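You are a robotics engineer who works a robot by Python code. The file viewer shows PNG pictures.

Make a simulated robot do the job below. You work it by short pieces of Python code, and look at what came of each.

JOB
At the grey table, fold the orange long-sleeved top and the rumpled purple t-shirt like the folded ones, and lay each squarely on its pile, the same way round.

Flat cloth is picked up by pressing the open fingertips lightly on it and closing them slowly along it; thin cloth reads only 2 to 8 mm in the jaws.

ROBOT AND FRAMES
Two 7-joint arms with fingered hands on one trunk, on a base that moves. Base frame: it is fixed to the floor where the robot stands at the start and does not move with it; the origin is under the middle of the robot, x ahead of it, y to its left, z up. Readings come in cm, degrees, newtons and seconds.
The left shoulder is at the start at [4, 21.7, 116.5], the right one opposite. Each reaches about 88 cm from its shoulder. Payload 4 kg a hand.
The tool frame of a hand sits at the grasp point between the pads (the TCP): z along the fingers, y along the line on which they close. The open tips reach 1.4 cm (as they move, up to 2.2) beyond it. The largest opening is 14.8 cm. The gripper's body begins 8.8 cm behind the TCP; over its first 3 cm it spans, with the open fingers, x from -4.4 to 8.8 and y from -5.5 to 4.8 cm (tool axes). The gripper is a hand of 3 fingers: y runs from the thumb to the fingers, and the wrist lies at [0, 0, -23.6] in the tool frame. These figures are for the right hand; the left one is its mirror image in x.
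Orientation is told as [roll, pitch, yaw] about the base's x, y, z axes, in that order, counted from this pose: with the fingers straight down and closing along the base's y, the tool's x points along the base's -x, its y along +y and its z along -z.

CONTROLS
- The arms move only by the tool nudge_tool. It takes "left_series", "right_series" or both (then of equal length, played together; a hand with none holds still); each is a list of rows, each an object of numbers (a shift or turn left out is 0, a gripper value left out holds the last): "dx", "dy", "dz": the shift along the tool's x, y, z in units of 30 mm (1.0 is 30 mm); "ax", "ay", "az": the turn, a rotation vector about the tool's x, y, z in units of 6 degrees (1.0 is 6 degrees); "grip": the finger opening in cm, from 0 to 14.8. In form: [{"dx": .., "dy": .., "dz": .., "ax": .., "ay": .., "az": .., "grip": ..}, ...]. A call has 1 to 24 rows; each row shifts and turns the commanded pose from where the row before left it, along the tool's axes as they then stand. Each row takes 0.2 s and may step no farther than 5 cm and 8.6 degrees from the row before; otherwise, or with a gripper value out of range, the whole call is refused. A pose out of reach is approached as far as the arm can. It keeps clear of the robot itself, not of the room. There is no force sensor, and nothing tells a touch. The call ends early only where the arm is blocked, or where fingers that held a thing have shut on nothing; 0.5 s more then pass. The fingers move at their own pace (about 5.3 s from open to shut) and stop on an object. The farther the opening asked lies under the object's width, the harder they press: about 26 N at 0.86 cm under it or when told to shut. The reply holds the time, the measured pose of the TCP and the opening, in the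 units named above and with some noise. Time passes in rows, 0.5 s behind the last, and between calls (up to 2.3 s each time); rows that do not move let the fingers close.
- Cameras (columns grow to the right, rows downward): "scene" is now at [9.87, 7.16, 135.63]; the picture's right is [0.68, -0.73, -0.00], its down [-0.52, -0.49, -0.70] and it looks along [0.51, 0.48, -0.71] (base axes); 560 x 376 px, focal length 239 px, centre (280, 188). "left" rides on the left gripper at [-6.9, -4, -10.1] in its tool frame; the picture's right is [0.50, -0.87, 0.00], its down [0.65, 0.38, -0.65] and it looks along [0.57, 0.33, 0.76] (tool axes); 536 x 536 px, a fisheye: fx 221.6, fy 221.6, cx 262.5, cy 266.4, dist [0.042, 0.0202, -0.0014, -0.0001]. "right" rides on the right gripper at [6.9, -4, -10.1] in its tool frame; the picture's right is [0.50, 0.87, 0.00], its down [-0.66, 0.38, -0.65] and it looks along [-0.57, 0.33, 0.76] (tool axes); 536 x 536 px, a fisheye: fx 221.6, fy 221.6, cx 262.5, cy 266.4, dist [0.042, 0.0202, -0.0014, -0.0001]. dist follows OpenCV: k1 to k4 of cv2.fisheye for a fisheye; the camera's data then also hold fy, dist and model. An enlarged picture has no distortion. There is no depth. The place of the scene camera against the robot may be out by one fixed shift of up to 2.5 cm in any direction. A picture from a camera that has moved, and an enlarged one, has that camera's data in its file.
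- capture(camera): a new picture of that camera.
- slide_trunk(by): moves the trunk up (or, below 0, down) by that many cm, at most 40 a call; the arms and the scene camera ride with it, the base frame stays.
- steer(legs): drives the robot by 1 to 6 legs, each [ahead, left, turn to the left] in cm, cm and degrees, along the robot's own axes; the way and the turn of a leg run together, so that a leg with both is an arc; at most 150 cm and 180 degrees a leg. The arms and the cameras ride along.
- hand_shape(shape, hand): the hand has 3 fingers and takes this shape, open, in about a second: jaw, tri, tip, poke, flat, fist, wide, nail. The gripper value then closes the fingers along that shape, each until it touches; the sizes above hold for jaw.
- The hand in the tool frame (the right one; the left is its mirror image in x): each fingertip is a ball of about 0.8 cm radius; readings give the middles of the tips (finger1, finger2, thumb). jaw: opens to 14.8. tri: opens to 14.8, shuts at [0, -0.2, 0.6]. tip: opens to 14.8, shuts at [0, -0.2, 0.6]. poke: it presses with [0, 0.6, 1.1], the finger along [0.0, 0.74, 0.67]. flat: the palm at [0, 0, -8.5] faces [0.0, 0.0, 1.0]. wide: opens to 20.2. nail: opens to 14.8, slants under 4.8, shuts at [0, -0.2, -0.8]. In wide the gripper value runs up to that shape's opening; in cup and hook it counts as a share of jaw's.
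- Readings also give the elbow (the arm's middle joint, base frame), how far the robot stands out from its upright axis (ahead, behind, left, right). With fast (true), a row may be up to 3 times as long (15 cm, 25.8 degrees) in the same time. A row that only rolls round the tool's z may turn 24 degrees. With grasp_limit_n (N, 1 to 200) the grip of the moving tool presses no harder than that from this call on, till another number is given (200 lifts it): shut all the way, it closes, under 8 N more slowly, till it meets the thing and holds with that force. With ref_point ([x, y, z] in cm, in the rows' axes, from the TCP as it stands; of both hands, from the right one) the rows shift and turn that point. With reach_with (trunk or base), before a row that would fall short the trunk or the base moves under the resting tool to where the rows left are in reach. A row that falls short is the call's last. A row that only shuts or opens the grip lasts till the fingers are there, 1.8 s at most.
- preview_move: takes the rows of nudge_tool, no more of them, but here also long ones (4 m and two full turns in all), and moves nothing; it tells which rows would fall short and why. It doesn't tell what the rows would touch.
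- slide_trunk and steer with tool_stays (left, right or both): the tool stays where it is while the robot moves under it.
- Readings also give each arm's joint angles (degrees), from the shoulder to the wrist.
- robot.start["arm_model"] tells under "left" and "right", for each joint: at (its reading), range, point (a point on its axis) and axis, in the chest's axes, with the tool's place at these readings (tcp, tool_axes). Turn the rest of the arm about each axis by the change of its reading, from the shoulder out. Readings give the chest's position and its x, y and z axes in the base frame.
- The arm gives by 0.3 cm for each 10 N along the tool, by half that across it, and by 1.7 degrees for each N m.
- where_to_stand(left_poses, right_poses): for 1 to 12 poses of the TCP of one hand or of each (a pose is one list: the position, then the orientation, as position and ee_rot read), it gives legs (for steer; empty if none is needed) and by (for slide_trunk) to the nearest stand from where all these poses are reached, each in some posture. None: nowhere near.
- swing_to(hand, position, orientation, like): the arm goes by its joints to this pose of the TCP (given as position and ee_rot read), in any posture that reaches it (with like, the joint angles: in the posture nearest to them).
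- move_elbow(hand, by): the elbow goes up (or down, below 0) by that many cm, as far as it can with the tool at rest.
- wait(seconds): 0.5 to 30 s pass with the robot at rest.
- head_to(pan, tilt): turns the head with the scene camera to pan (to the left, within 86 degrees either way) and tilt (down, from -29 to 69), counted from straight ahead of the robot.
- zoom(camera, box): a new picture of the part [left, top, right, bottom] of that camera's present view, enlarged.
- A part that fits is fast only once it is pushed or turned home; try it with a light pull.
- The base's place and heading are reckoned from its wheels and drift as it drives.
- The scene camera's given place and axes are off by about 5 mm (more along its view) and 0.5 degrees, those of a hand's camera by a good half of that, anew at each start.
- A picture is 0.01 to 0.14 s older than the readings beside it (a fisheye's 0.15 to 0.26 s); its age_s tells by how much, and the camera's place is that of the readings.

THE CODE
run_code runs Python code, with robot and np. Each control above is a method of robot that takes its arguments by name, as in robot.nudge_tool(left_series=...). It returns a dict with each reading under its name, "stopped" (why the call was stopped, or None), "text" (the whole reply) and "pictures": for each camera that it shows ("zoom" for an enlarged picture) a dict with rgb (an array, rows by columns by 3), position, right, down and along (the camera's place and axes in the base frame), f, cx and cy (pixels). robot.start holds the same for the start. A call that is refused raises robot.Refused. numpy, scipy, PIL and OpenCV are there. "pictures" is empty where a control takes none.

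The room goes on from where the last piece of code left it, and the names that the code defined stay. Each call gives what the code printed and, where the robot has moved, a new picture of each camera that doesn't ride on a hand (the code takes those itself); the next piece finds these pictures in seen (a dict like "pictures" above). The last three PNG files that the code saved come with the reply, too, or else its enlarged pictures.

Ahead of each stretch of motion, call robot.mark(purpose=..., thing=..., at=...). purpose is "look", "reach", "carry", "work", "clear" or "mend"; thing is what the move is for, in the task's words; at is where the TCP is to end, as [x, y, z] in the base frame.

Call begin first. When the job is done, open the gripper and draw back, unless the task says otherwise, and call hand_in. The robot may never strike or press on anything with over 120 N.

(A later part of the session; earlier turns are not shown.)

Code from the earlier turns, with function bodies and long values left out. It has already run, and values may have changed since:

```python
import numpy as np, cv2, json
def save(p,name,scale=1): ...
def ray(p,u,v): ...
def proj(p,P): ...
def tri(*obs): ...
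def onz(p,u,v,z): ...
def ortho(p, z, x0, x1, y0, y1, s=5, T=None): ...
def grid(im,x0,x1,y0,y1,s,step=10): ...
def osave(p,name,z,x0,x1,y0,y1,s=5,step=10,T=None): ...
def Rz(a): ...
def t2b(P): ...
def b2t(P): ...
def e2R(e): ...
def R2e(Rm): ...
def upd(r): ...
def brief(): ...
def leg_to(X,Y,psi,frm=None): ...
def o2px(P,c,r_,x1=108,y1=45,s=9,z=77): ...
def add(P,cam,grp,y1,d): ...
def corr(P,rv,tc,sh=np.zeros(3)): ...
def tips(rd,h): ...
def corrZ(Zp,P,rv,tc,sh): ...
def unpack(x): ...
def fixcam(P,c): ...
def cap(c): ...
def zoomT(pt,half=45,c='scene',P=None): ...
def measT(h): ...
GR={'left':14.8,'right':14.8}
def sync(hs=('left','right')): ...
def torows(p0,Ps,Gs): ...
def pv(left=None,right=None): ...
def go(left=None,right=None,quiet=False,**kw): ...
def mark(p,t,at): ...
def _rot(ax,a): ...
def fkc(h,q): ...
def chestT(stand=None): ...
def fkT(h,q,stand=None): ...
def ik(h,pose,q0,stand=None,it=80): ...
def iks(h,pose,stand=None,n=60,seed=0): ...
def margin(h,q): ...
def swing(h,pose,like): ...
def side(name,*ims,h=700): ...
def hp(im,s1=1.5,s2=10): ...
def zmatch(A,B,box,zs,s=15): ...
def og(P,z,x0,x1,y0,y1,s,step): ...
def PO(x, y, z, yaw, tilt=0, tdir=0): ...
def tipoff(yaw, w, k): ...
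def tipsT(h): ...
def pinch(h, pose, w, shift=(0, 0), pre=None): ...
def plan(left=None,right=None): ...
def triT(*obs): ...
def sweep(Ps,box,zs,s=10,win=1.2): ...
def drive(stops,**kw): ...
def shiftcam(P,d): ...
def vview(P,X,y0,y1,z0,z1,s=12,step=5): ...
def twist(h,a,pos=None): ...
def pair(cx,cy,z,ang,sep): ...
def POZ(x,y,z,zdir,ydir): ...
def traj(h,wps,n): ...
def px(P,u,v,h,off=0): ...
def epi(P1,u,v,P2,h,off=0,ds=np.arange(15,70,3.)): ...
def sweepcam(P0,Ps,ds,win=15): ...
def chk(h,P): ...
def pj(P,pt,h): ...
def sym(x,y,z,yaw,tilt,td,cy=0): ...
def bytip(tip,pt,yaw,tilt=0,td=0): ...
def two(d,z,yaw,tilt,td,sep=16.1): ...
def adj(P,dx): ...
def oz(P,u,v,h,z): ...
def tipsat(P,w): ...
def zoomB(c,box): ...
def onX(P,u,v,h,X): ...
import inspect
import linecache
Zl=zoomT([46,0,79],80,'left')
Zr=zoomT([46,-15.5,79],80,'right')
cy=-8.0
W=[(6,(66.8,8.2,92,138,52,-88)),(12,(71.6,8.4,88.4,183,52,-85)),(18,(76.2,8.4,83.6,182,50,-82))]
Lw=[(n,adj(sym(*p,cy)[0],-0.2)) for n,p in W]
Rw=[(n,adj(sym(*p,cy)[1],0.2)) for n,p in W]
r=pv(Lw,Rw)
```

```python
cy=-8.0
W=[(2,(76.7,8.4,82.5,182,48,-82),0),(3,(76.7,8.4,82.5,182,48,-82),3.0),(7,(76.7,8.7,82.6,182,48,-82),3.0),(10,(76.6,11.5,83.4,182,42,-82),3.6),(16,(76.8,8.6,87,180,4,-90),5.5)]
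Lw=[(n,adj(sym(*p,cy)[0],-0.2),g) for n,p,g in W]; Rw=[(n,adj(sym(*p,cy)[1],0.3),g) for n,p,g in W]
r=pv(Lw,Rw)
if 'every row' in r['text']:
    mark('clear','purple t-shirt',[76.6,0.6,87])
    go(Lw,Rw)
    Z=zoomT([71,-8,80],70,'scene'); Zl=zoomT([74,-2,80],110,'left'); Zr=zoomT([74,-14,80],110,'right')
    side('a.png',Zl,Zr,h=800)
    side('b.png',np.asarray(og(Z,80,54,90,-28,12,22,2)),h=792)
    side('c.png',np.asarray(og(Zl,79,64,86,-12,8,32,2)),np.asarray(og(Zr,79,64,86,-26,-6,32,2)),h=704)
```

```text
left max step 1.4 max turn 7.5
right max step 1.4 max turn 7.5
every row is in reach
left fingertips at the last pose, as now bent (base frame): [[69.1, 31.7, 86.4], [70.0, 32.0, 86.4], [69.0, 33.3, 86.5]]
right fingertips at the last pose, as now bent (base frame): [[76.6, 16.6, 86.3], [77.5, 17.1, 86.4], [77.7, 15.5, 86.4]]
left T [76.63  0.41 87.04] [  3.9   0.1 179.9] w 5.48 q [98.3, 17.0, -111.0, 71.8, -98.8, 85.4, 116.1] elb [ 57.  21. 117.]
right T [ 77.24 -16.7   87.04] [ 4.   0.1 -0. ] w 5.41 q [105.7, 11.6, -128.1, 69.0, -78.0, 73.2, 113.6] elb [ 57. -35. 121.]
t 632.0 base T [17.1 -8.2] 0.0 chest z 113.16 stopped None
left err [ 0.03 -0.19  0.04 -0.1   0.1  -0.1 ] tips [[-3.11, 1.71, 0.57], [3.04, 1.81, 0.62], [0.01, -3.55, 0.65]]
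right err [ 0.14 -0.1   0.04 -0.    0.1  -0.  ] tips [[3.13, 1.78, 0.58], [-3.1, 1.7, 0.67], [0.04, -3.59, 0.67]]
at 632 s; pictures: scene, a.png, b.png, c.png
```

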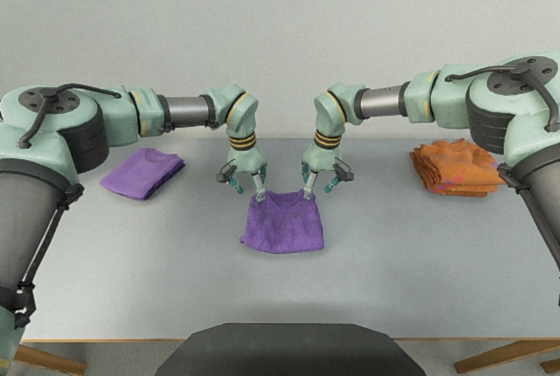

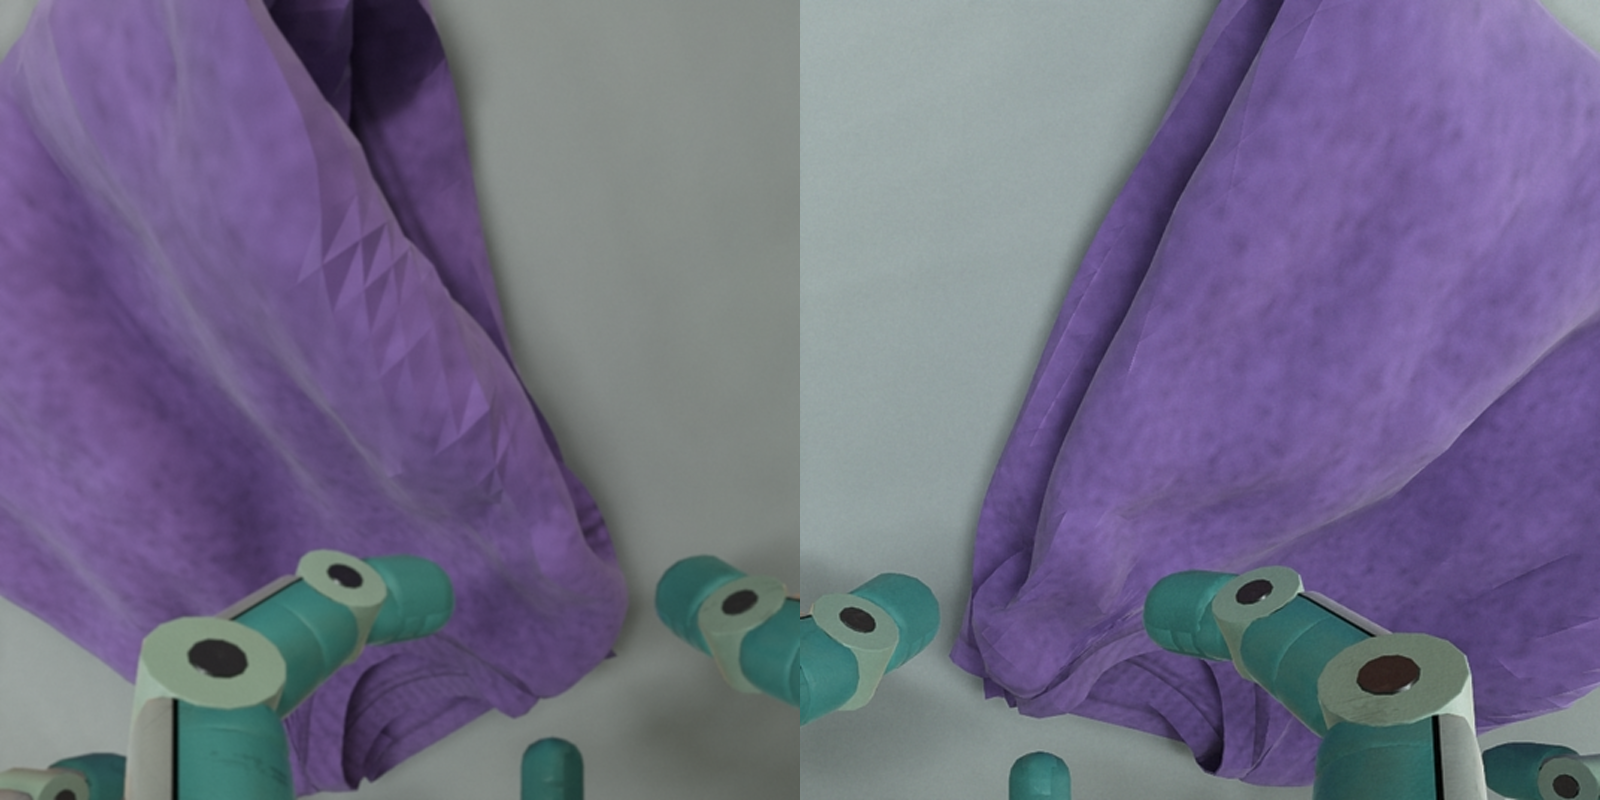

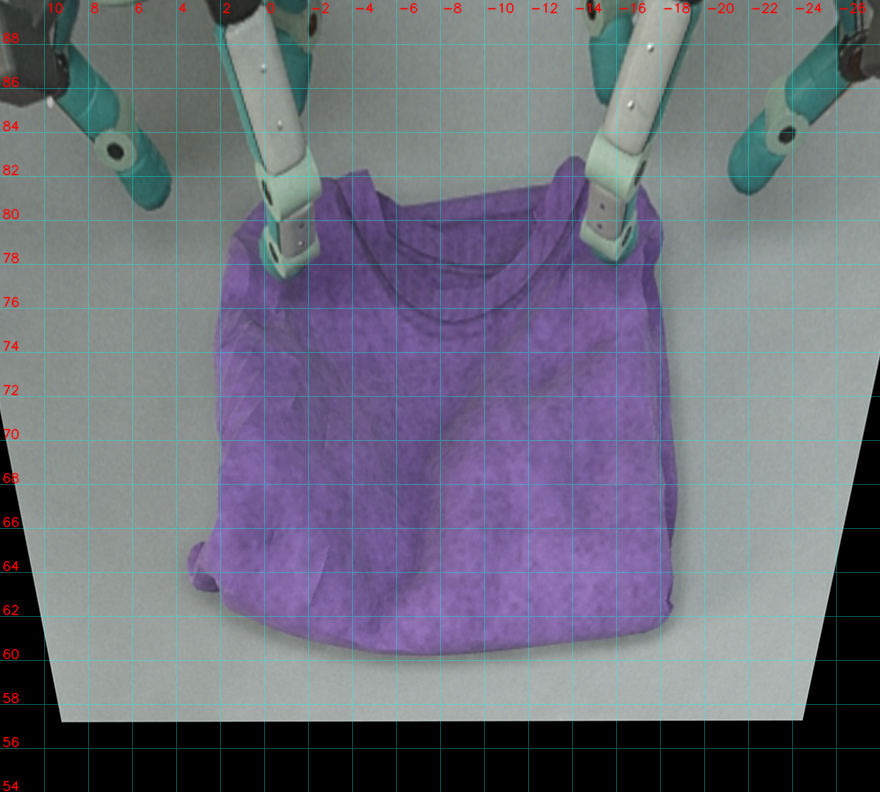

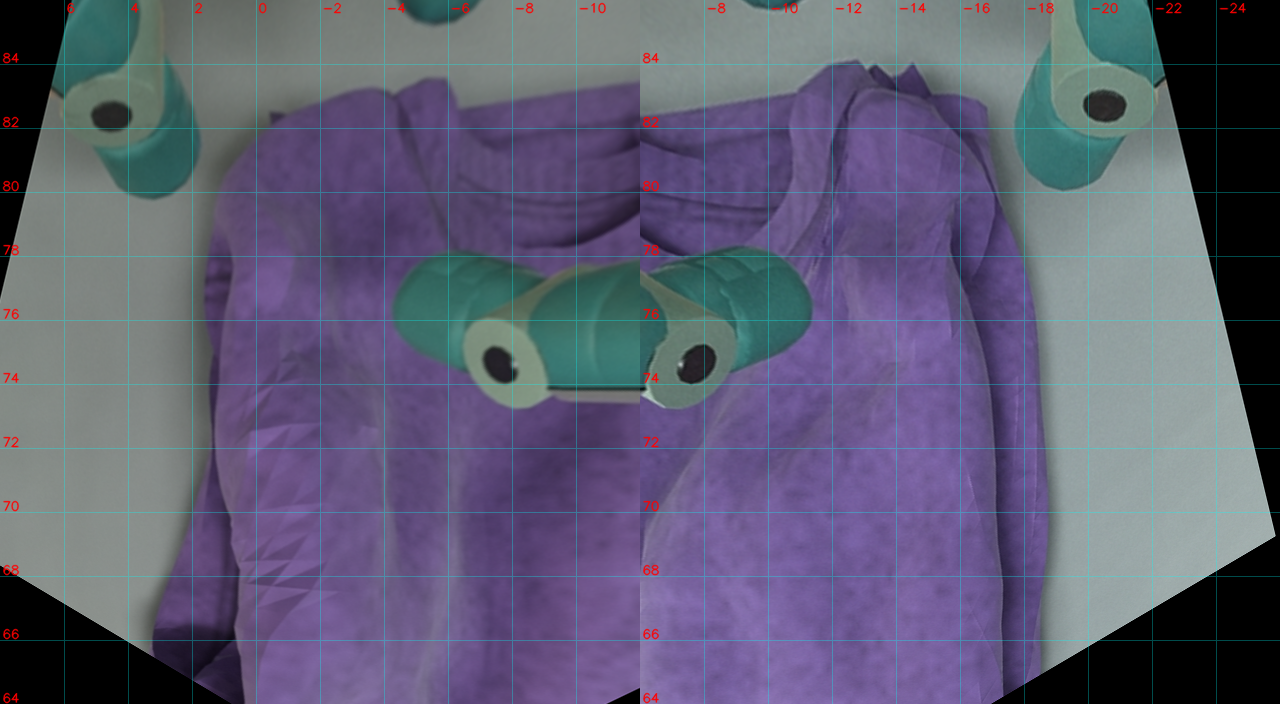

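```python
mark('reach','folded purple t-shirt, open corners',[76.7,-0.5,80])
Lw=[(5,PO(76.6,-0.1,82.3,180,5,-90),5.5),(9,PO(76.6,-0.4,80.1,180,6,-90),5.5)]
Rw=[(5,PO(77.2,-16.3,82.3,0,4,90),5.5),(9,PO(77.2,-16.0,80.1,0,5,90),5.5)]
r=pv(Lw,Rw)
if 'every row' in r['text']:
    go(Lw,Rw)
    Zl=zoomT([76.6,-0.4,79],80,'left'); Zr=zoomT([77.2,-16,79],80,'right'); Z=zoomT([71,-8,80],70,'scene')
    side('a.png',Zl,Zr,h=750)
    side('b.png',Z,h=700)
    print(tipsT('left'),tipsT('right'))
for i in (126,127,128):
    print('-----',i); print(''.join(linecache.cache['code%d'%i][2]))
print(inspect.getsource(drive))
```

```text
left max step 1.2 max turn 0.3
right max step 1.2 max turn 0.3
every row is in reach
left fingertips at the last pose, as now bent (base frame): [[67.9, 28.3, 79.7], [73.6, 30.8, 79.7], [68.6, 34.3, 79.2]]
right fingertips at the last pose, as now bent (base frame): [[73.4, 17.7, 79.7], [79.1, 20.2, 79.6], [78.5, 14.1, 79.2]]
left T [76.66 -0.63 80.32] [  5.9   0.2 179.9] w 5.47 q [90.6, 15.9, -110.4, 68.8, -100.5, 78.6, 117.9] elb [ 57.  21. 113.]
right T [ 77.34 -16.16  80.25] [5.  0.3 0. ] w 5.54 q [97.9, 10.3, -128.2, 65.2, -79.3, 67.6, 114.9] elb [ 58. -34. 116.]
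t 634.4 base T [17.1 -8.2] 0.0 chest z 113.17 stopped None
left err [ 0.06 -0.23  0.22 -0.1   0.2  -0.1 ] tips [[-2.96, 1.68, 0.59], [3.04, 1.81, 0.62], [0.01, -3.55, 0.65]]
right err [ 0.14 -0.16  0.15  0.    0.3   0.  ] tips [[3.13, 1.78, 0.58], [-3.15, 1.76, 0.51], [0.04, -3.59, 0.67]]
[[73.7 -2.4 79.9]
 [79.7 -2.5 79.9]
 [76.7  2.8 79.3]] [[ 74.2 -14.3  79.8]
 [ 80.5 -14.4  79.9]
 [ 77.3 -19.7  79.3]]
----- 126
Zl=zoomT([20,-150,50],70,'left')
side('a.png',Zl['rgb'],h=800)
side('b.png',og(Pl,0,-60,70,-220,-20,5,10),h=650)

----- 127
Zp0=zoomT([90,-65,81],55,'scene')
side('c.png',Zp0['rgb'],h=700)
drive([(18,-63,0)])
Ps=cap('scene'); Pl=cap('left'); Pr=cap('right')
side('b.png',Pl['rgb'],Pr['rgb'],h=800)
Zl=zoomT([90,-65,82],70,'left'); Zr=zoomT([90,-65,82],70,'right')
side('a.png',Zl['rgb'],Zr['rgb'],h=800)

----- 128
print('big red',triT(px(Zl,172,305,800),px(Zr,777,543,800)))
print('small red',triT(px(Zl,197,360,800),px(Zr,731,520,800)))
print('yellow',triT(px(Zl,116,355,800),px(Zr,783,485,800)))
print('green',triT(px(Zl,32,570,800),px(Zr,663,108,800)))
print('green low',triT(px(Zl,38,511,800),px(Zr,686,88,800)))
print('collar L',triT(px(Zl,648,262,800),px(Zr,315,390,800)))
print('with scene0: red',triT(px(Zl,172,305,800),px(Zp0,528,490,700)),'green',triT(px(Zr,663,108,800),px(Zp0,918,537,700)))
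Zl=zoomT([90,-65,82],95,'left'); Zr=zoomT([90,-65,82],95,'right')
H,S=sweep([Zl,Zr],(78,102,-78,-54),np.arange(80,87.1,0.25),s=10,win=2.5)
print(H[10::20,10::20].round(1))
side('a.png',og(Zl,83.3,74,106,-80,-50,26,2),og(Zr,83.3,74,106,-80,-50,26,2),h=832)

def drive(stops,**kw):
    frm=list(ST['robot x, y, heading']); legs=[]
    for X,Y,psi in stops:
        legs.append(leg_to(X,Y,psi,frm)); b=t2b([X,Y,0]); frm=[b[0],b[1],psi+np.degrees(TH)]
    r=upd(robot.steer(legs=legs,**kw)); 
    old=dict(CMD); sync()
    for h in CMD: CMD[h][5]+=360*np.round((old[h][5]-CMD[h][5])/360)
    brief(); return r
at 635 s; pictures: scene, a.png, b.png
```

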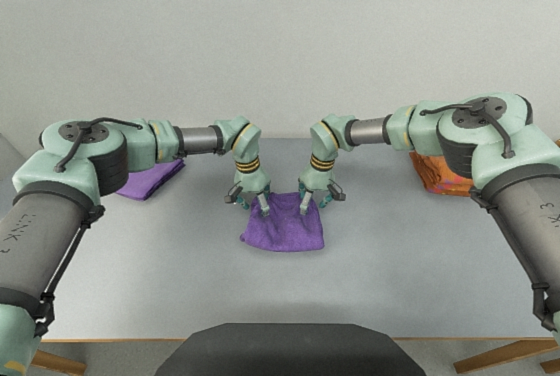

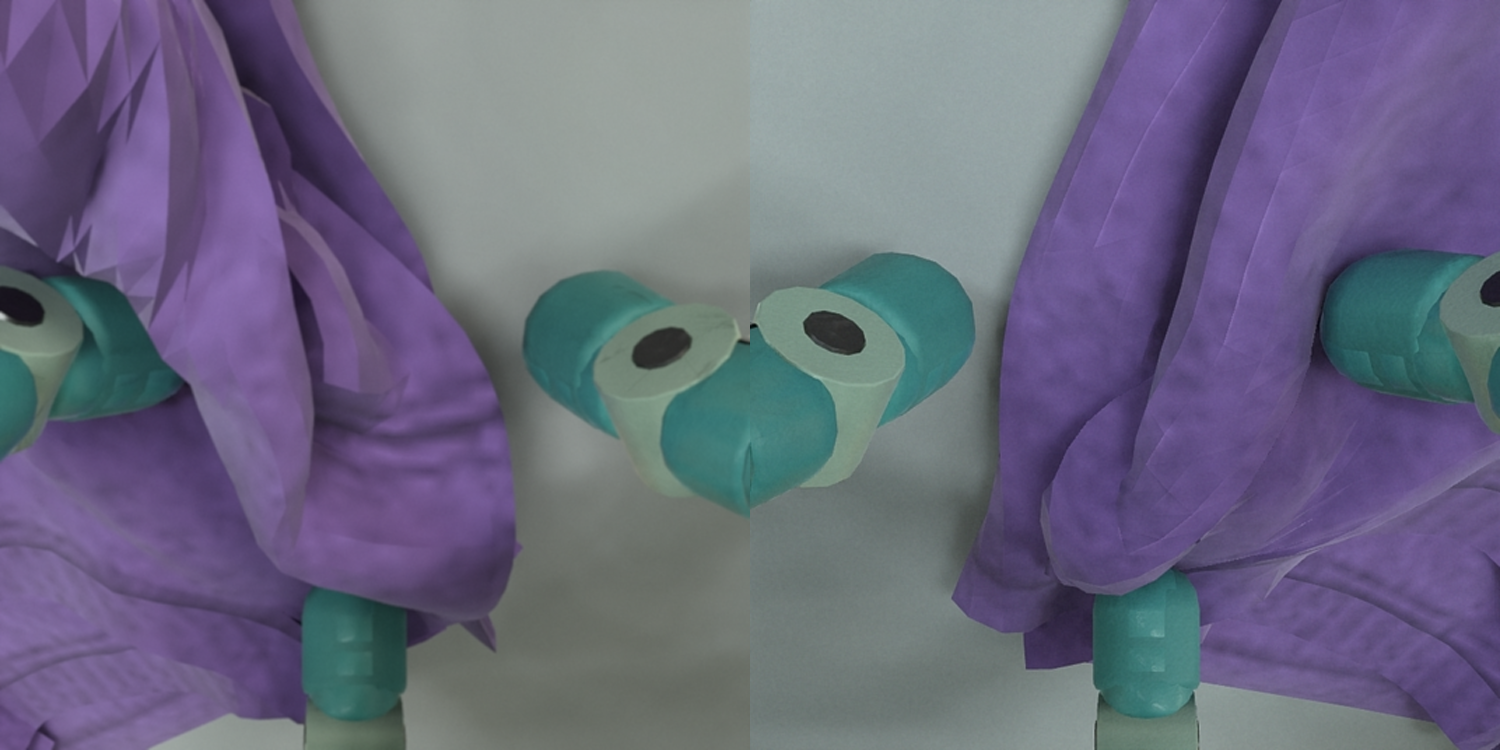

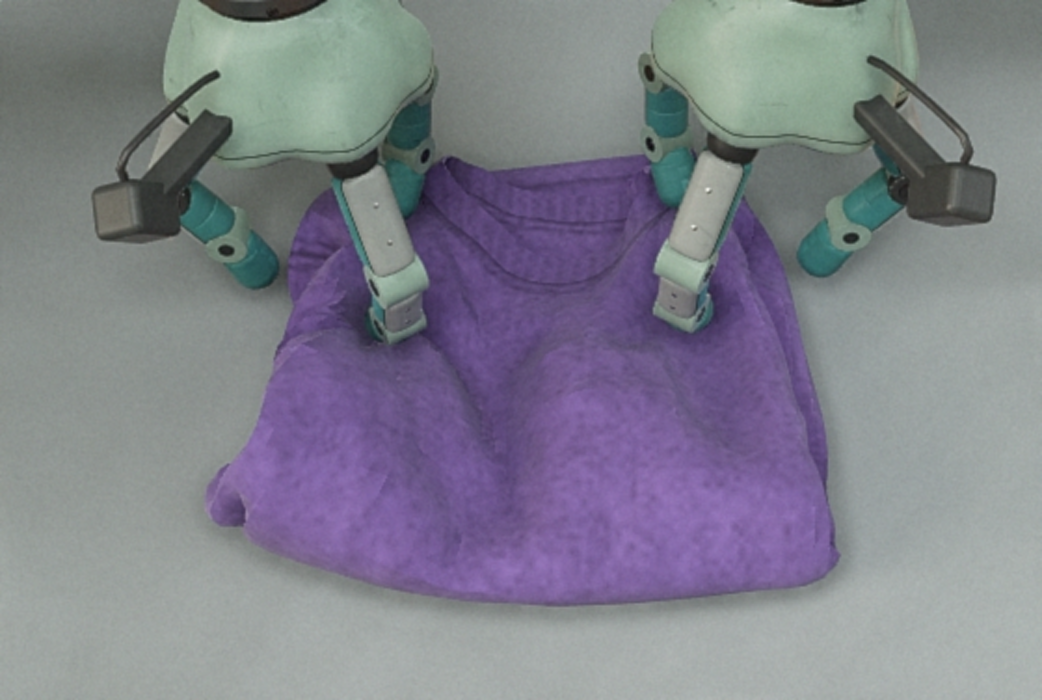

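```python
mark('work','folded purple t-shirt: pinch all layers',[76.6,-1.4,79.8])
Lw=[(2,PO(76.6,-0.4,79.95,180,9,-90),5.5),(3,PO(76.6,-0.4,79.95,180,9,-90),0),(13,PO(76.6,-1.3,79.75,180,13,-90),0),(15,PO(76.6,-1.3,79.75,180,13,-90),0)]
Rw=[(2,PO(77.2,-16.0,79.92,0,8,90),5.5),(3,PO(77.2,-16.0,79.92,0,8,90),0),(13,PO(77.2,-15.4,79.72,0,11,90),0),(15,PO(77.2,-15.4,79.72,0,11,90),0)]
r=pv(Lw,Rw)
if 'every row' in r['text']:
    go(Lw,Rw); GR['left']=GR['right']=0
    Zl=zoomT([76.6,-1.3,79],80,'left'); Zr=zoomT([77.2,-15.4,79],80,'right'); Z=zoomT([71,-8,80],70,'scene')
    side('a.png',Zl,Zr,h=750)
    side('b.png',Z,h=700)
    print(tipsT('left'),tipsT('right'))
```

```text
left max step 0.1 max turn 1.5
right max step 0.1 max turn 1.5
every row is in reach
left fingertips at the last pose, as now bent (base frame): [[68.4, 27.5, 79.6], [74.0, 29.9, 79.6], [69.0, 33.4, 78.4]]
right fingertips at the last pose, as now bent (base frame): [[73.2, 18.3, 79.5], [78.8, 20.9, 79.6], [78.2, 14.8, 78.5]]
left T [76.66 -1.52 80.07] [ 13.   0. 180.] w 0.4 q [87.9, 18.8, -106.3, 69.3, -97.7, 74.8, 116.1] elb [ 57.  22. 111.]
right T [ 77.34 -15.59  80.01] [10.8  0.1  0. ] w 0.65 q [96.1, 13.4, -125.0, 66.3, -77.5, 64.4, 113.4] elb [ 57. -36. 115.]
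t 640.4 base T [17.1 -8.2] 0.0 chest z 113.17 stopped None
left err [ 0.06 -0.22  0.32 -0.    0.    0.  ] tips [[-1.23, 1.02, 0.55], [0.98, 0.92, 0.64], [-0.02, -0.3, 0.47]]
right err [ 0.14 -0.19  0.29 -0.2   0.1   0.  ] tips [[1.31, 0.85, 0.27], [-1.01, 0.91, 0.59], [-0.02, -0.35, 0.48]]
[[75.4 -2.6 79.8]
 [77.6 -2.6 79.7]
 [76.6 -1.3 79.5]] [[ 76.  -14.7  79.9]
 [ 78.3 -14.6  79.6]
 [ 77.4 -15.8  79.5]]
at 641 s; pictures: scene, a.png, b.png
```

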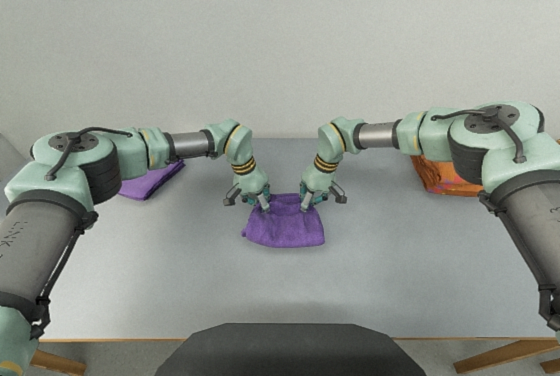

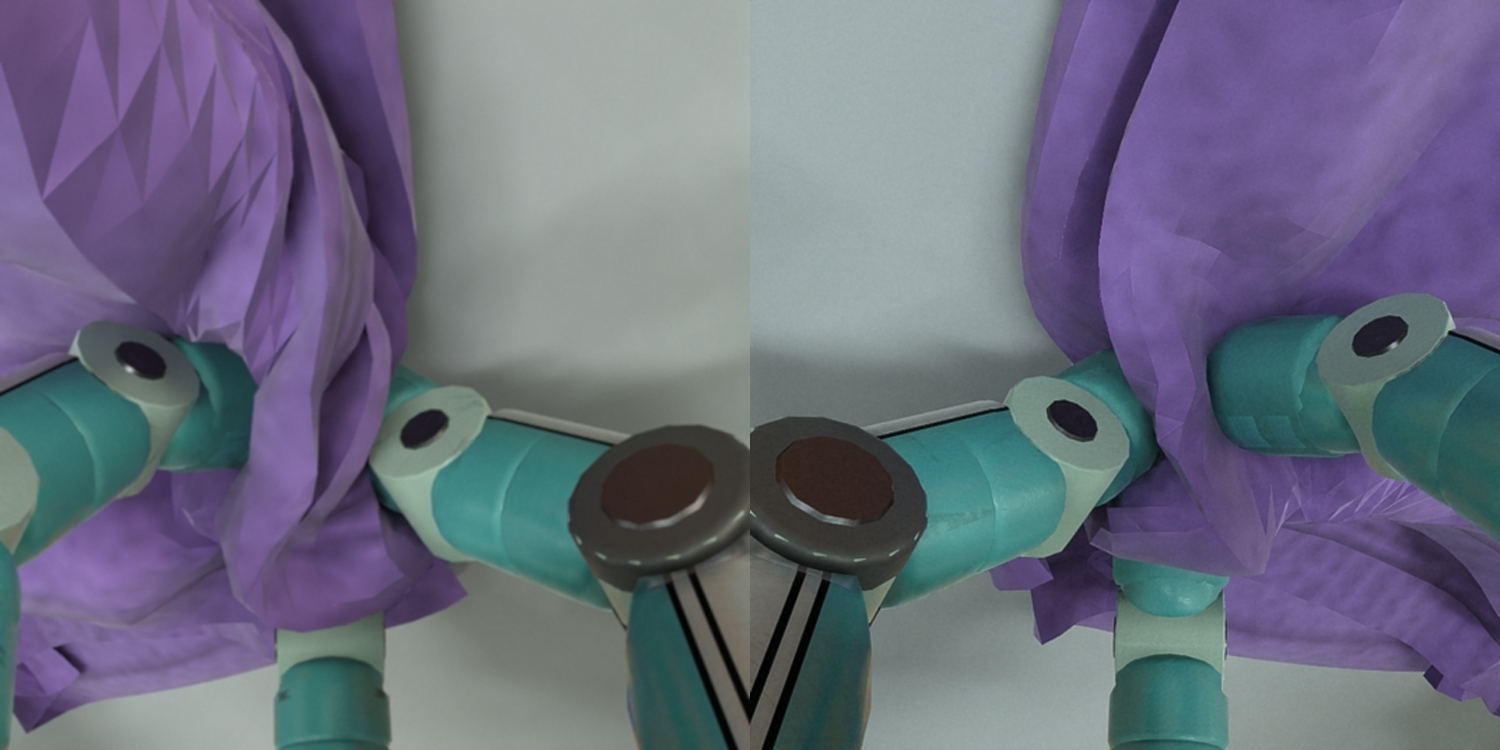

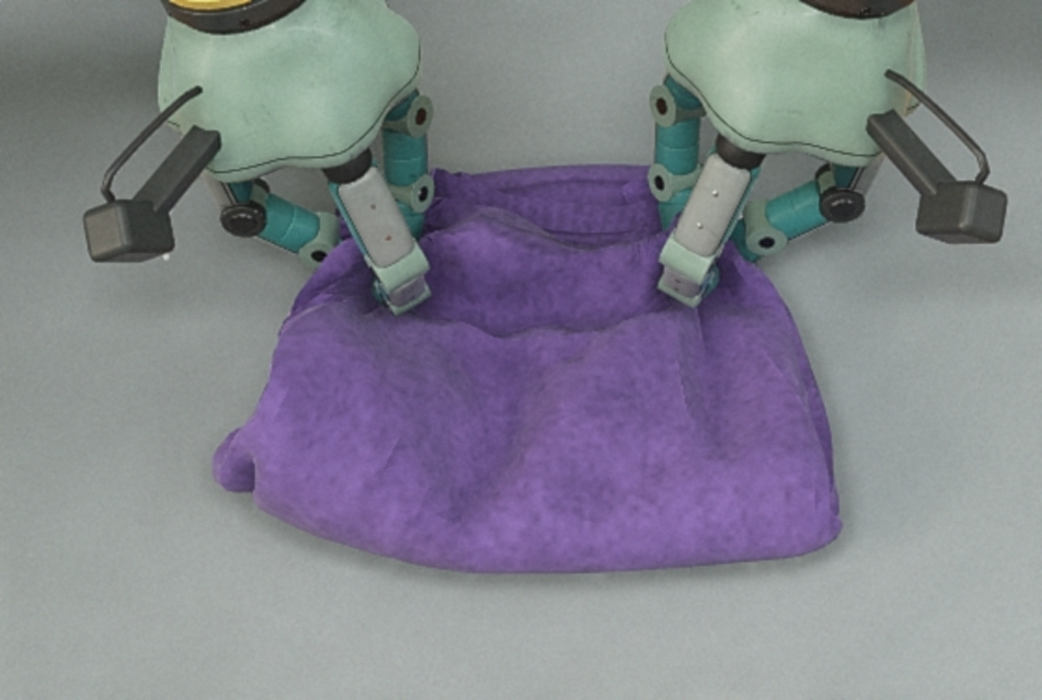

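```python
mark('carry','folded purple t-shirt, to its pile',[96,36,85])
Lw=[(3,PO(75.6,-1.2,82.5,174,20,-90)),(8,PO(71.3,-0.9,88,145,38,-90))]
Rw=[(3,PO(76.2,-15.5,82.5,6,18,90)),(8,PO(71.8,-15.6,88,35,38,90))]
r=pv(Lw,Rw)
if 'every row' in r['text']:
    go(Lw,Rw)
    Z=zoomT([70,-8,82],70,'scene'); L=cap('left'); R=cap('right')
    Zl=zoomT([73,-5,83],90,'left'); Zr=zoomT([73,-11,83],90,'right')
    side('a.png',Zl,Zr,h=800)
    side('b.png',Z,h=700)
```

```text
left max step 1.6 max turn 7.8
right max step 1.6 max turn 8.1
every row is in reach
left fingertips at the last pose, as now bent (base frame): [[64.1, 27.5, 87.8], [66.2, 27.4, 88.4], [65.6, 28.5, 87.5]]
right fingertips at the last pose, as now bent (base frame): [[70.4, 14.9, 87.7], [71.6, 16.9, 88.3], [72.1, 15.6, 87.4]]
left T [71.32 -1.15 88.12] [ 32.5  20.6 150.9] w 0.37 q [84.0, 38.1, -91.8, 90.8, -86.1, 65.2, 80.6] elb [ 52.  34. 110.]
right T [ 71.94 -15.75  88.01] [ 32.6 -20.6  29. ] w 0.65 q [93.4, 36.4, -107.5, 88.6, -70.3, 55.7, 75.4] elb [ 52. -49. 114.]
t 643.5 base T [17.1 -8.2] 0.0 chest z 113.17 stopped None
left err [ 0.02 -0.25  0.12 -0.12 -0.08 -0.21] tips [[-1.09, 1.02, 0.49], [0.98, 0.92, 0.64], [-0.02, -0.3, 0.47]]
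right err [ 0.14 -0.15  0.01 -0.02  0.08  0.11] tips [[1.31, 1.02, 0.33], [-1.01, 0.91, 0.59], [-0.02, -0.25, 0.51]]
at 644 s; pictures: scene, a.png, b.png
```

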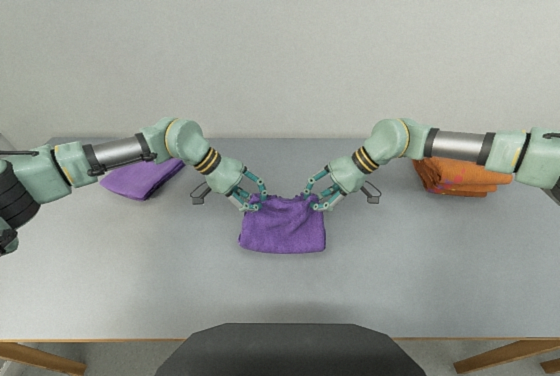

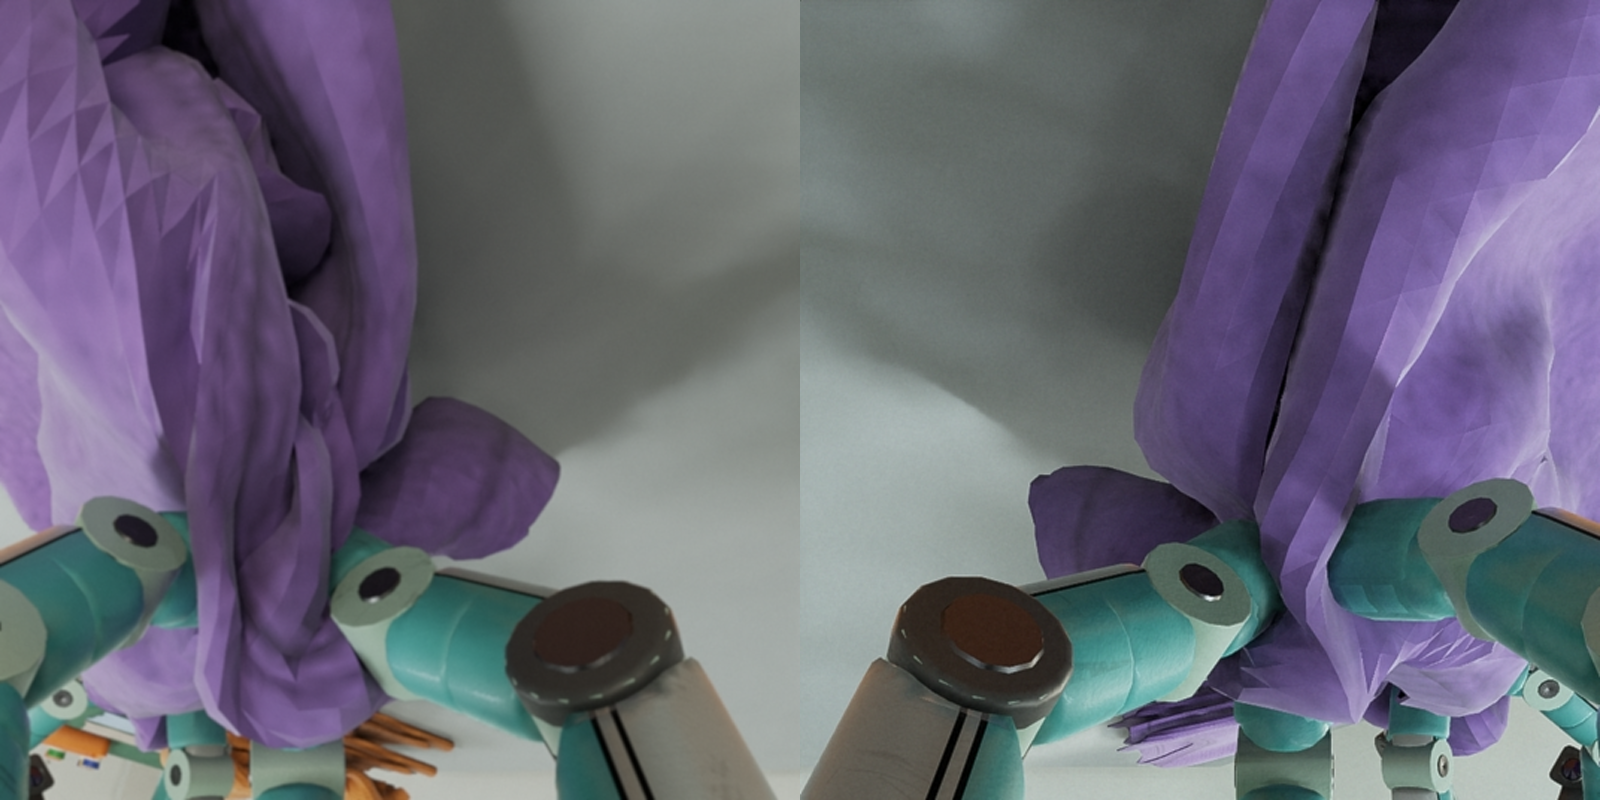

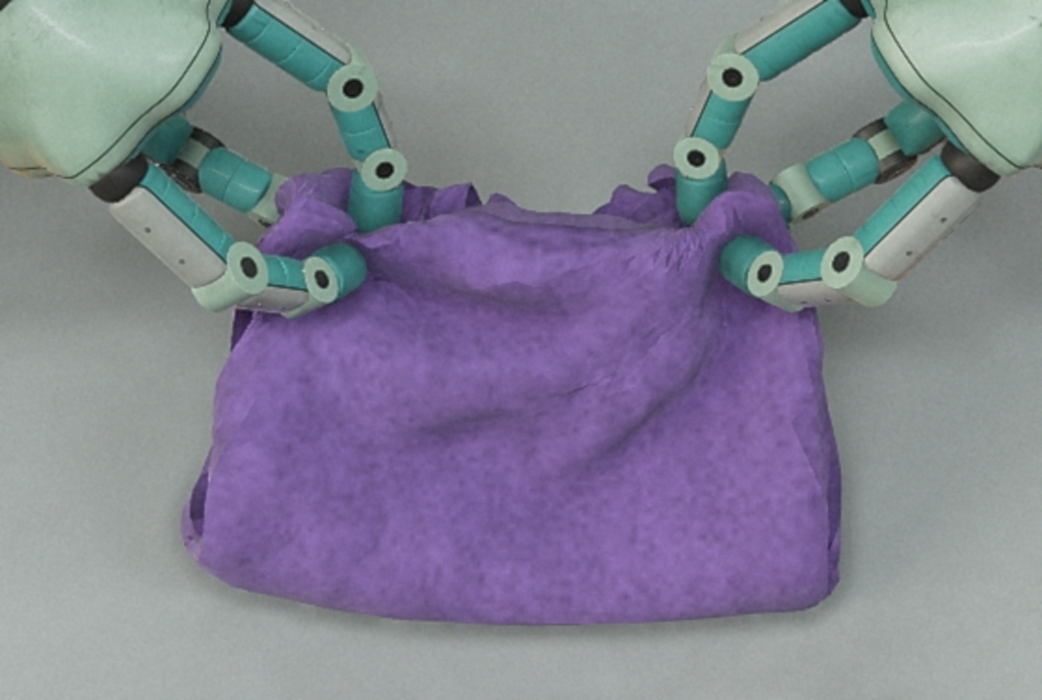

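```python
Lw=[(6,PO(66.5,-0.8,95,122,46,-90))]
Rw=[(6,PO(66.8,-15.6,95,58,46,90))]
r=pv(Lw,Rw)
if 'every row' in r['text']:
    go(Lw,Rw)
    Z=zoomT([66,-8,87],70,'scene'); L=cap('left'); R=cap('right')
    Zl=zoomT([69,-5,88],110,'left'); Zr=zoomT([69,-11,88],110,'right')
    side('a.png',Zl,Zr,h=800)
    side('b.png',Z,h=700)
```

```text
left max step 2.0 max turn 5.9
right max step 2.1 max turn 5.9
every row is in reach
left fingertips at the last pose, as now bent (base frame): [[59.7, 26.0, 94.5], [61.3, 25.3, 95.6], [61.3, 26.5, 94.6]]
right fingertips at the last pose, as now bent (base frame): [[66.1, 12.6, 94.4], [66.6, 14.5, 95.5], [67.5, 13.7, 94.5]]
left T [66.54 -1.08 95.1 ] [ 28.7  37.5 131.7] w 0.37 q [85.7, 46.3, -86.5, 104.2, -81.4, 62.6, 63.3] elb [ 49.  38. 111.]
right T [ 66.88 -15.73  94.96] [ 28.7 -37.5  48.2] w 0.62 q [95.1, 45.8, -100.5, 103.1, -69.8, 54.3, 58.9] elb [ 49. -54. 115.]
t 645.6 base T [17.1 -8.2] 0.0 chest z 113.24 stopped None
left err [ 0.04 -0.28  0.1  -0.06 -0.09 -0.27] tips [[-1.03, 0.98, 0.39], [0.98, 0.92, 0.64], [-0.02, -0.3, 0.47]]
right err [ 0.08 -0.13 -0.04 -0.06  0.09  0.17] tips [[1.16, 1.08, 0.29], [-1.16, 0.93, 0.69], [-0.02, -0.25, 0.51]]
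at 646 s; pictures: scene, a.png, b.png
```

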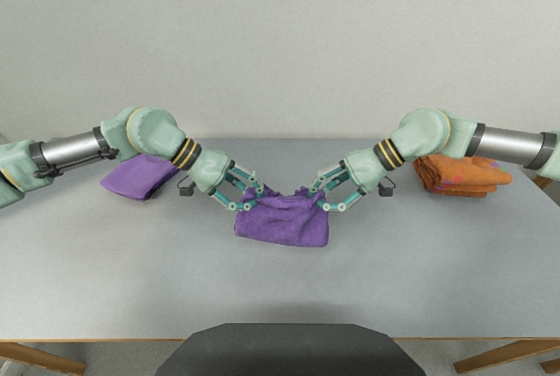

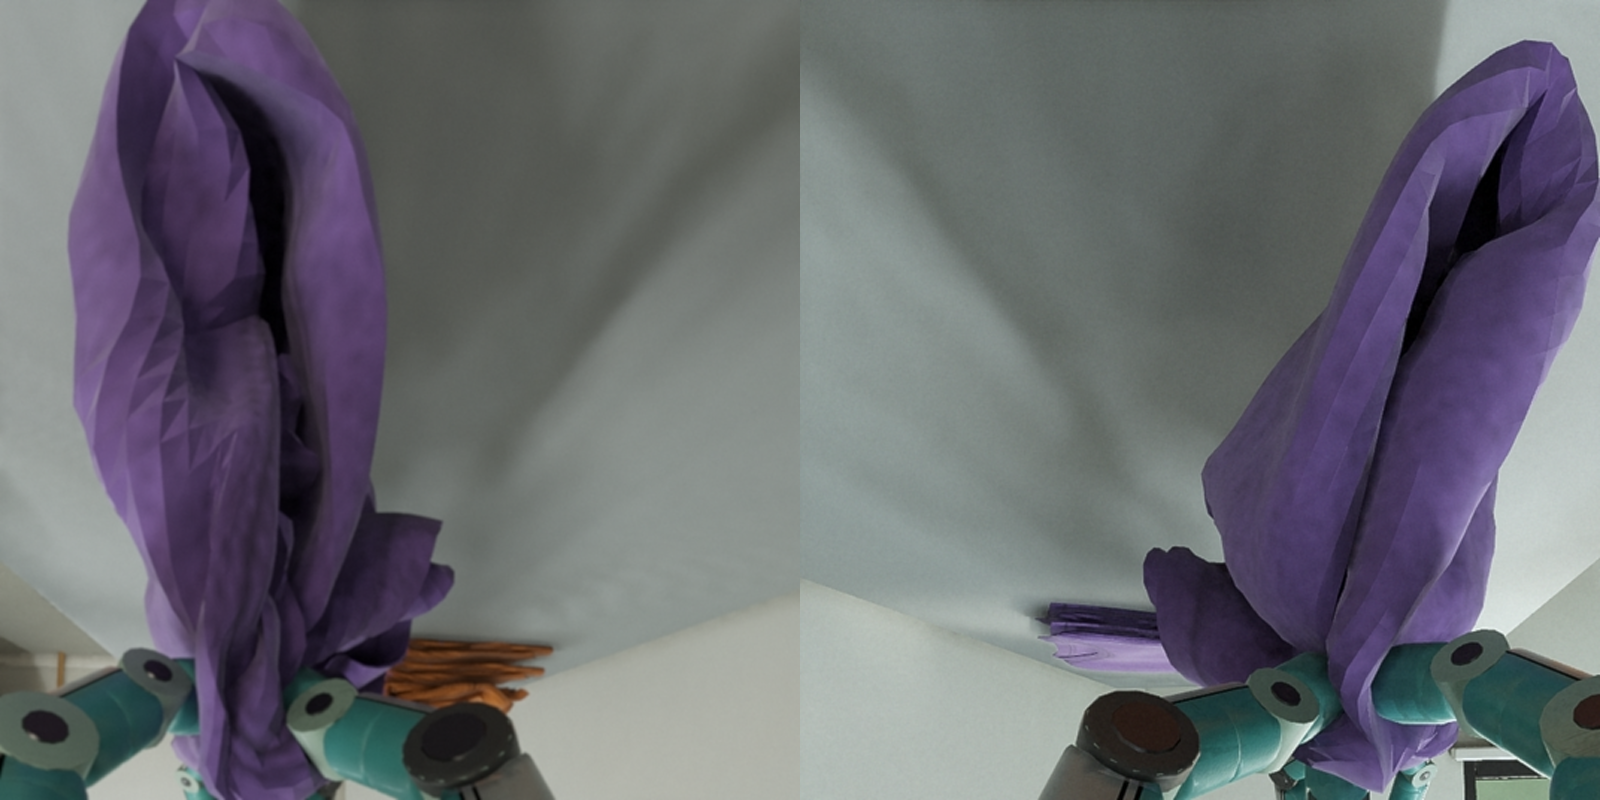

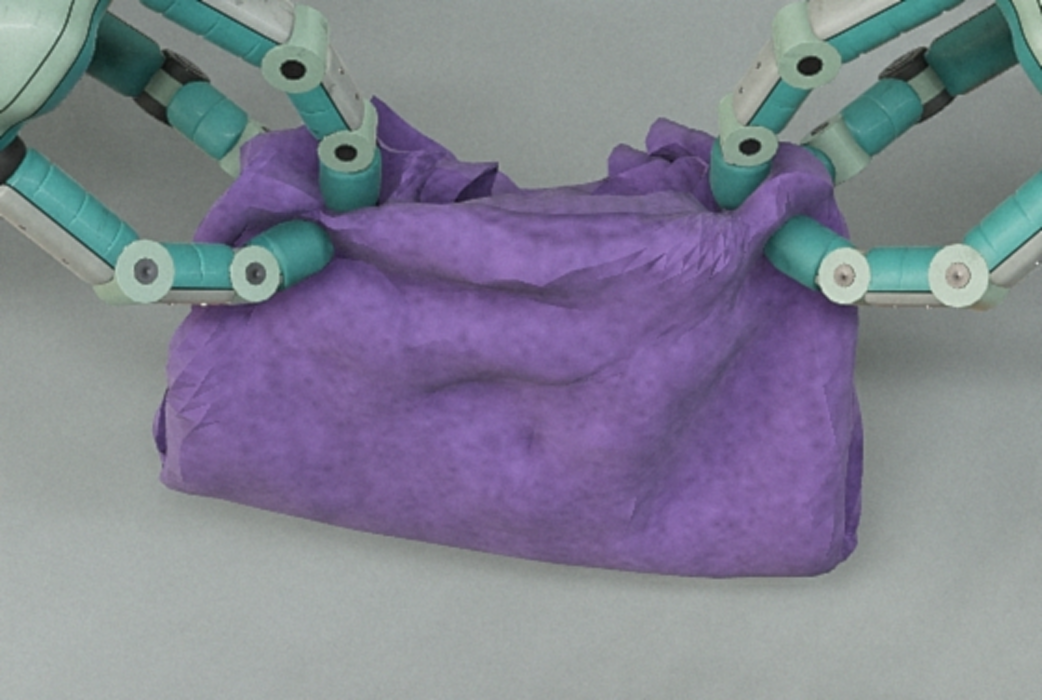

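```python
Zl=zoomT([70,-6,93],55,'left'); Zr=zoomT([70,-11,93],55,'right'); Zs=zoomT([69,-8,94],40,'scene')
side('a.png',Zl,Zr,h=800)
side('b.png',Zs,h=700)
side('c.png',L,R,h=750)
print(b2t(L['position']).round(1),b2t(R['position']).round(1))
```

```text
[66.2 11.7 96.6] [ 66.2 -28.6  96.5]
at 646 s; pictures: a.png, b.png, c.png
```

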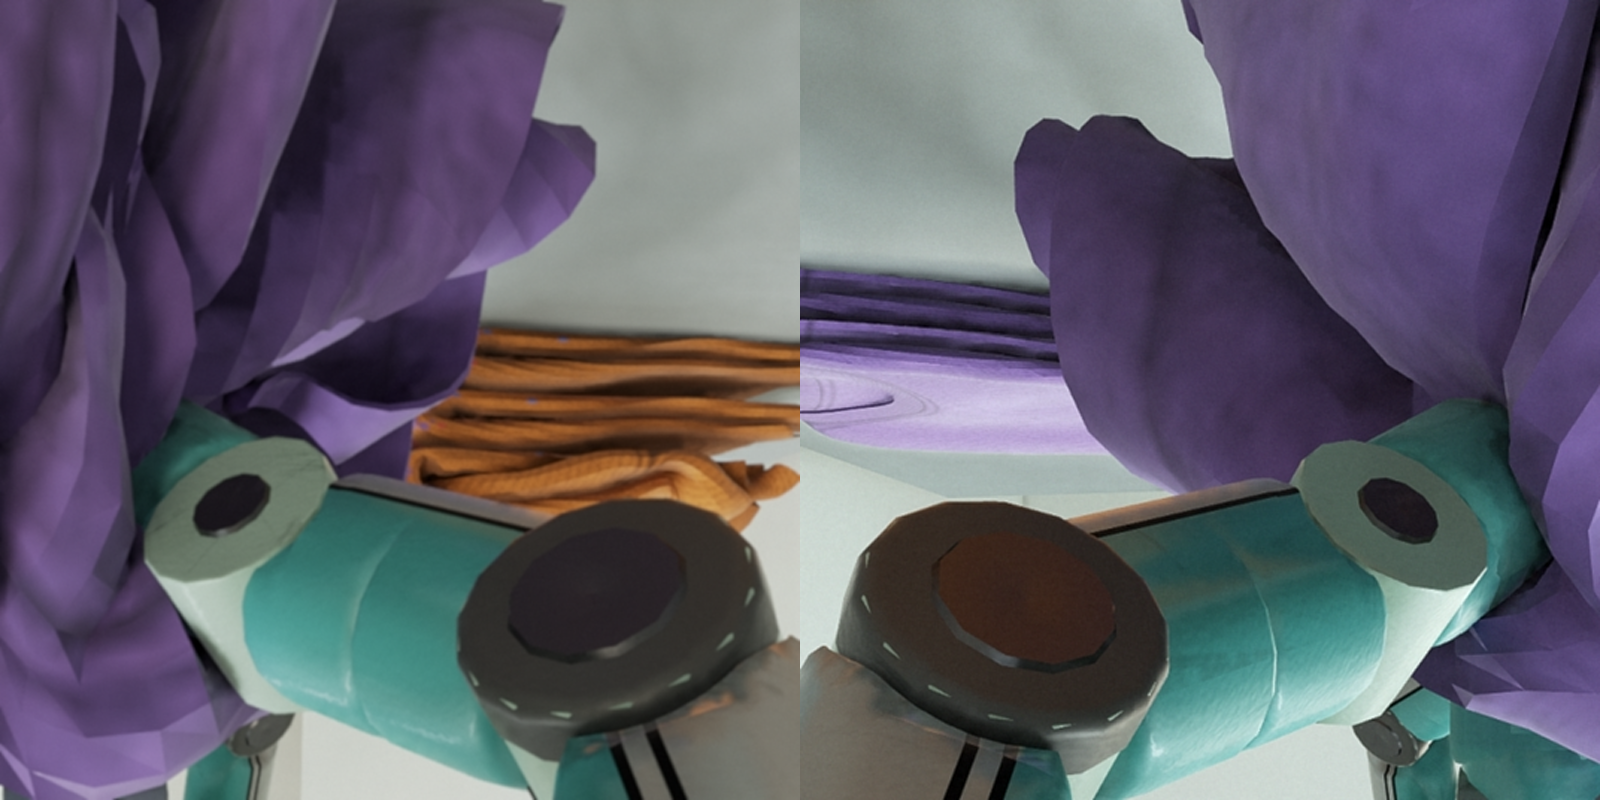

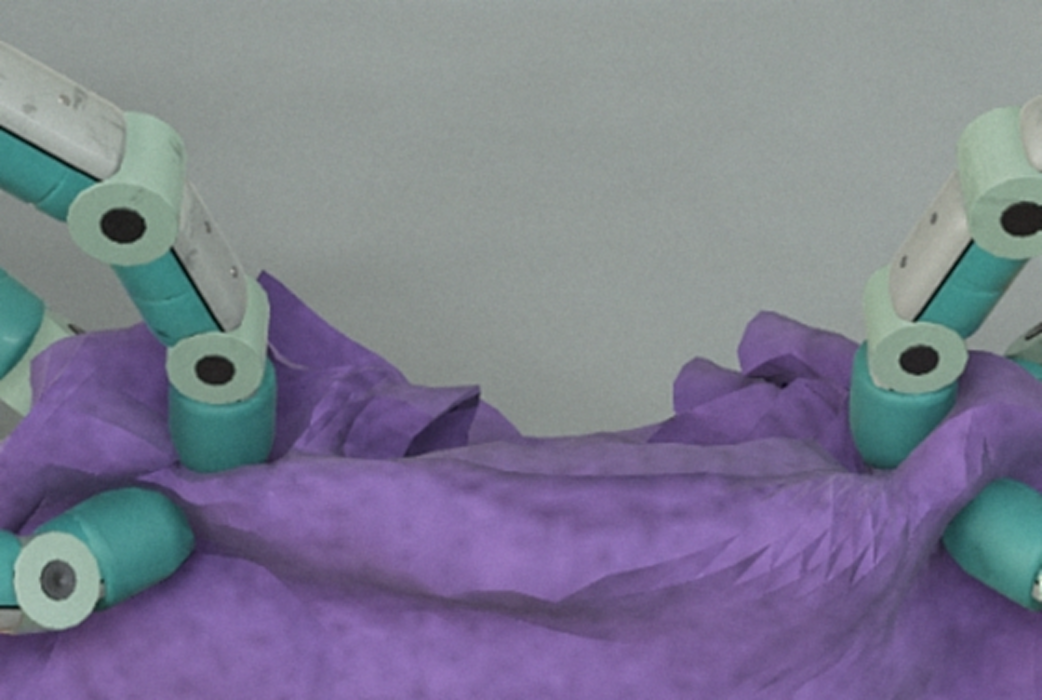

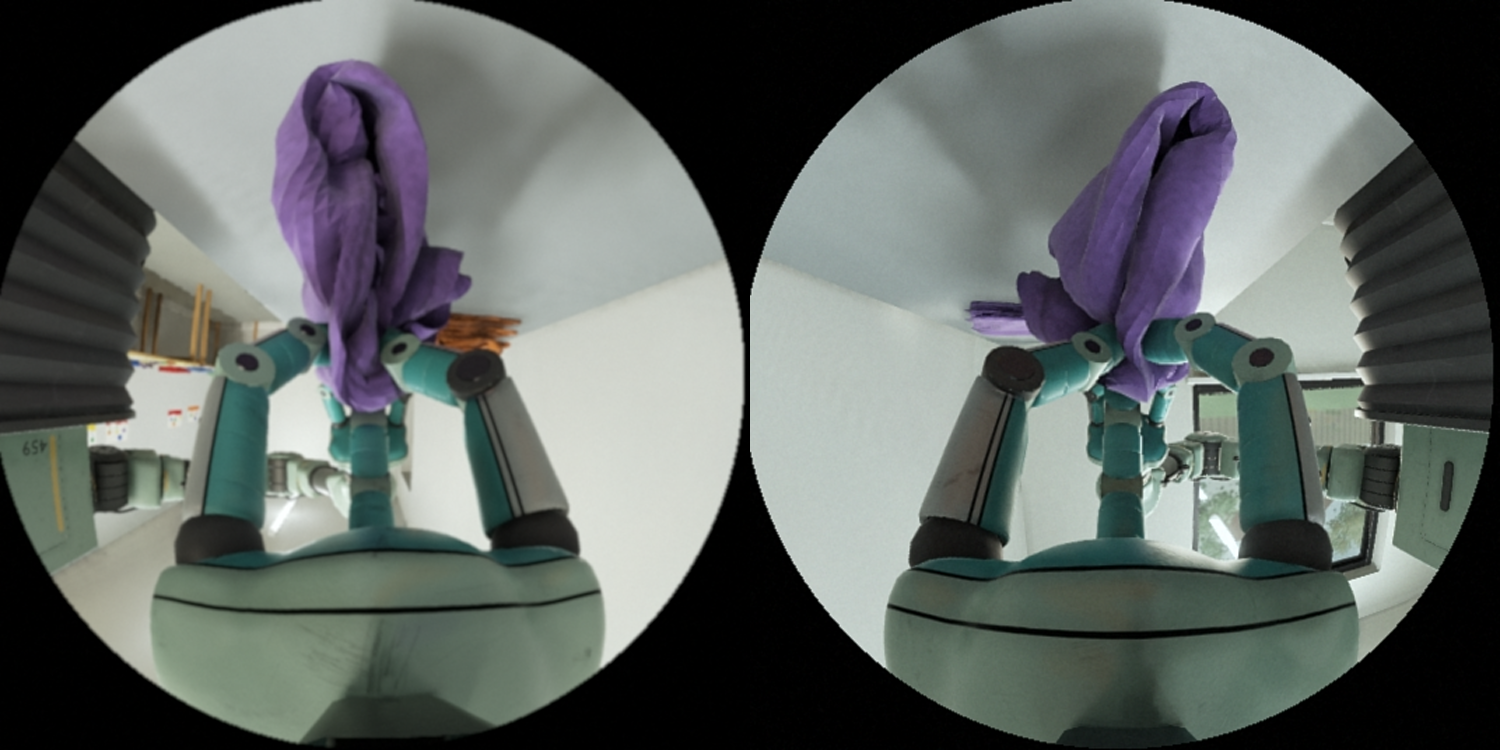

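```python
print('left hem tip',triT(px(Zl,562,5,800),px(Zs,263,272,700)))
print('L(590,135)-S(765,313)',triT(px(Zl,590,135,800),px(Zs,765,313,700)))
print('L(590,135)-S(263,272)',triT(px(Zl,590,135,800),px(Zs,263,272,700)))
print('R(1030,130)-S(263,272)',triT(px(Zr,1030,130,800,800),px(Zs,263,272,700)))
print('R(1030,130)-S(765,313)',triT(px(Zr,1030,130,800,800),px(Zs,765,313,700)))
print('R(1110,118)-S(690,360)',triT(px(Zr,1110,118,800,800),px(Zs,690,360,700)))
def onY(P,u,v,h,Y):
    k=np.asarray(P['rgb']).shape[0]/h; a=b2t(onz(P,u*k,v*k,90.)); c=b2t(P['position']); t=(Y-c[1])/(a[1]-c[1]); return (c+t*(a-c)).round(1)
for Y in (-3,-6,-9,-12):
    print(Y,'L',onY(Zl,562,5,800,Y),onY(Zl,590,140,800,Y),onY(Zl,465,385,800,Y),'R',onY(Zr,230,130,800,Y),onY(Zr,310,118,800,Y),onY(Zr,270,400,800,Y))
print('bottom L',onY(L,345,62,750,0),'bottom R',onY(R,1195-750,83,750,-17))
```

```text
left hem tip (array([72.2, -2.6, 90.6]), [1.66, 1.66])
L(590,135)-S(765,313) (array([ 75.9, -13.1,  86.9]), [0.88, 0.88])
L(590,135)-S(263,272) (array([72.3, -2.8, 91.3]), [1.08, 1.08])
R(1030,130)-S(263,272) (array([76.5, -2.5, 86.7]), [1.44, 1.44])
R(1030,130)-S(765,313) (array([ 72.4, -12.7,  90.5]), [0.8, 0.8])
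R(1110,118)-S(690,360) (array([ 71.9, -11.3,  89.7]), [0.76, 0.76])
-3 L [71.3 -3.  89.1] [71.6 -3.  90.5] [70.3 -3.  93.1] R [75.3 -3.  85.9] [73.9 -3.  85.7] [74.7 -3.  90.8]
-6 L [72.3 -6.  87.6] [72.7 -6.  89.3] [71.2 -6.  92.4] R [74.3 -6.  87.1] [73. -6. 87.] [73.7 -6.  91.5]
-9 L [73.4 -9.  86. ] [73.8 -9.  88. ] [72.  -9.  91.7] R [73.2 -9.  88.4] [72.1 -9.  88.2] [72.7 -9.  92.1]
-12 L [ 74.4 -12.   84.5] [ 74.9 -12.   86.8] [ 72.8 -12.   91. ] R [ 72.1 -12.   89.6] [ 71.2 -12.   89.5] [ 71.7 -12.   92.8]
bottom L [64.6  0.  77.8] bottom R [ 61.9 -17.   80.4]
at 646 s; pictures: none, as the robot has not moved
```

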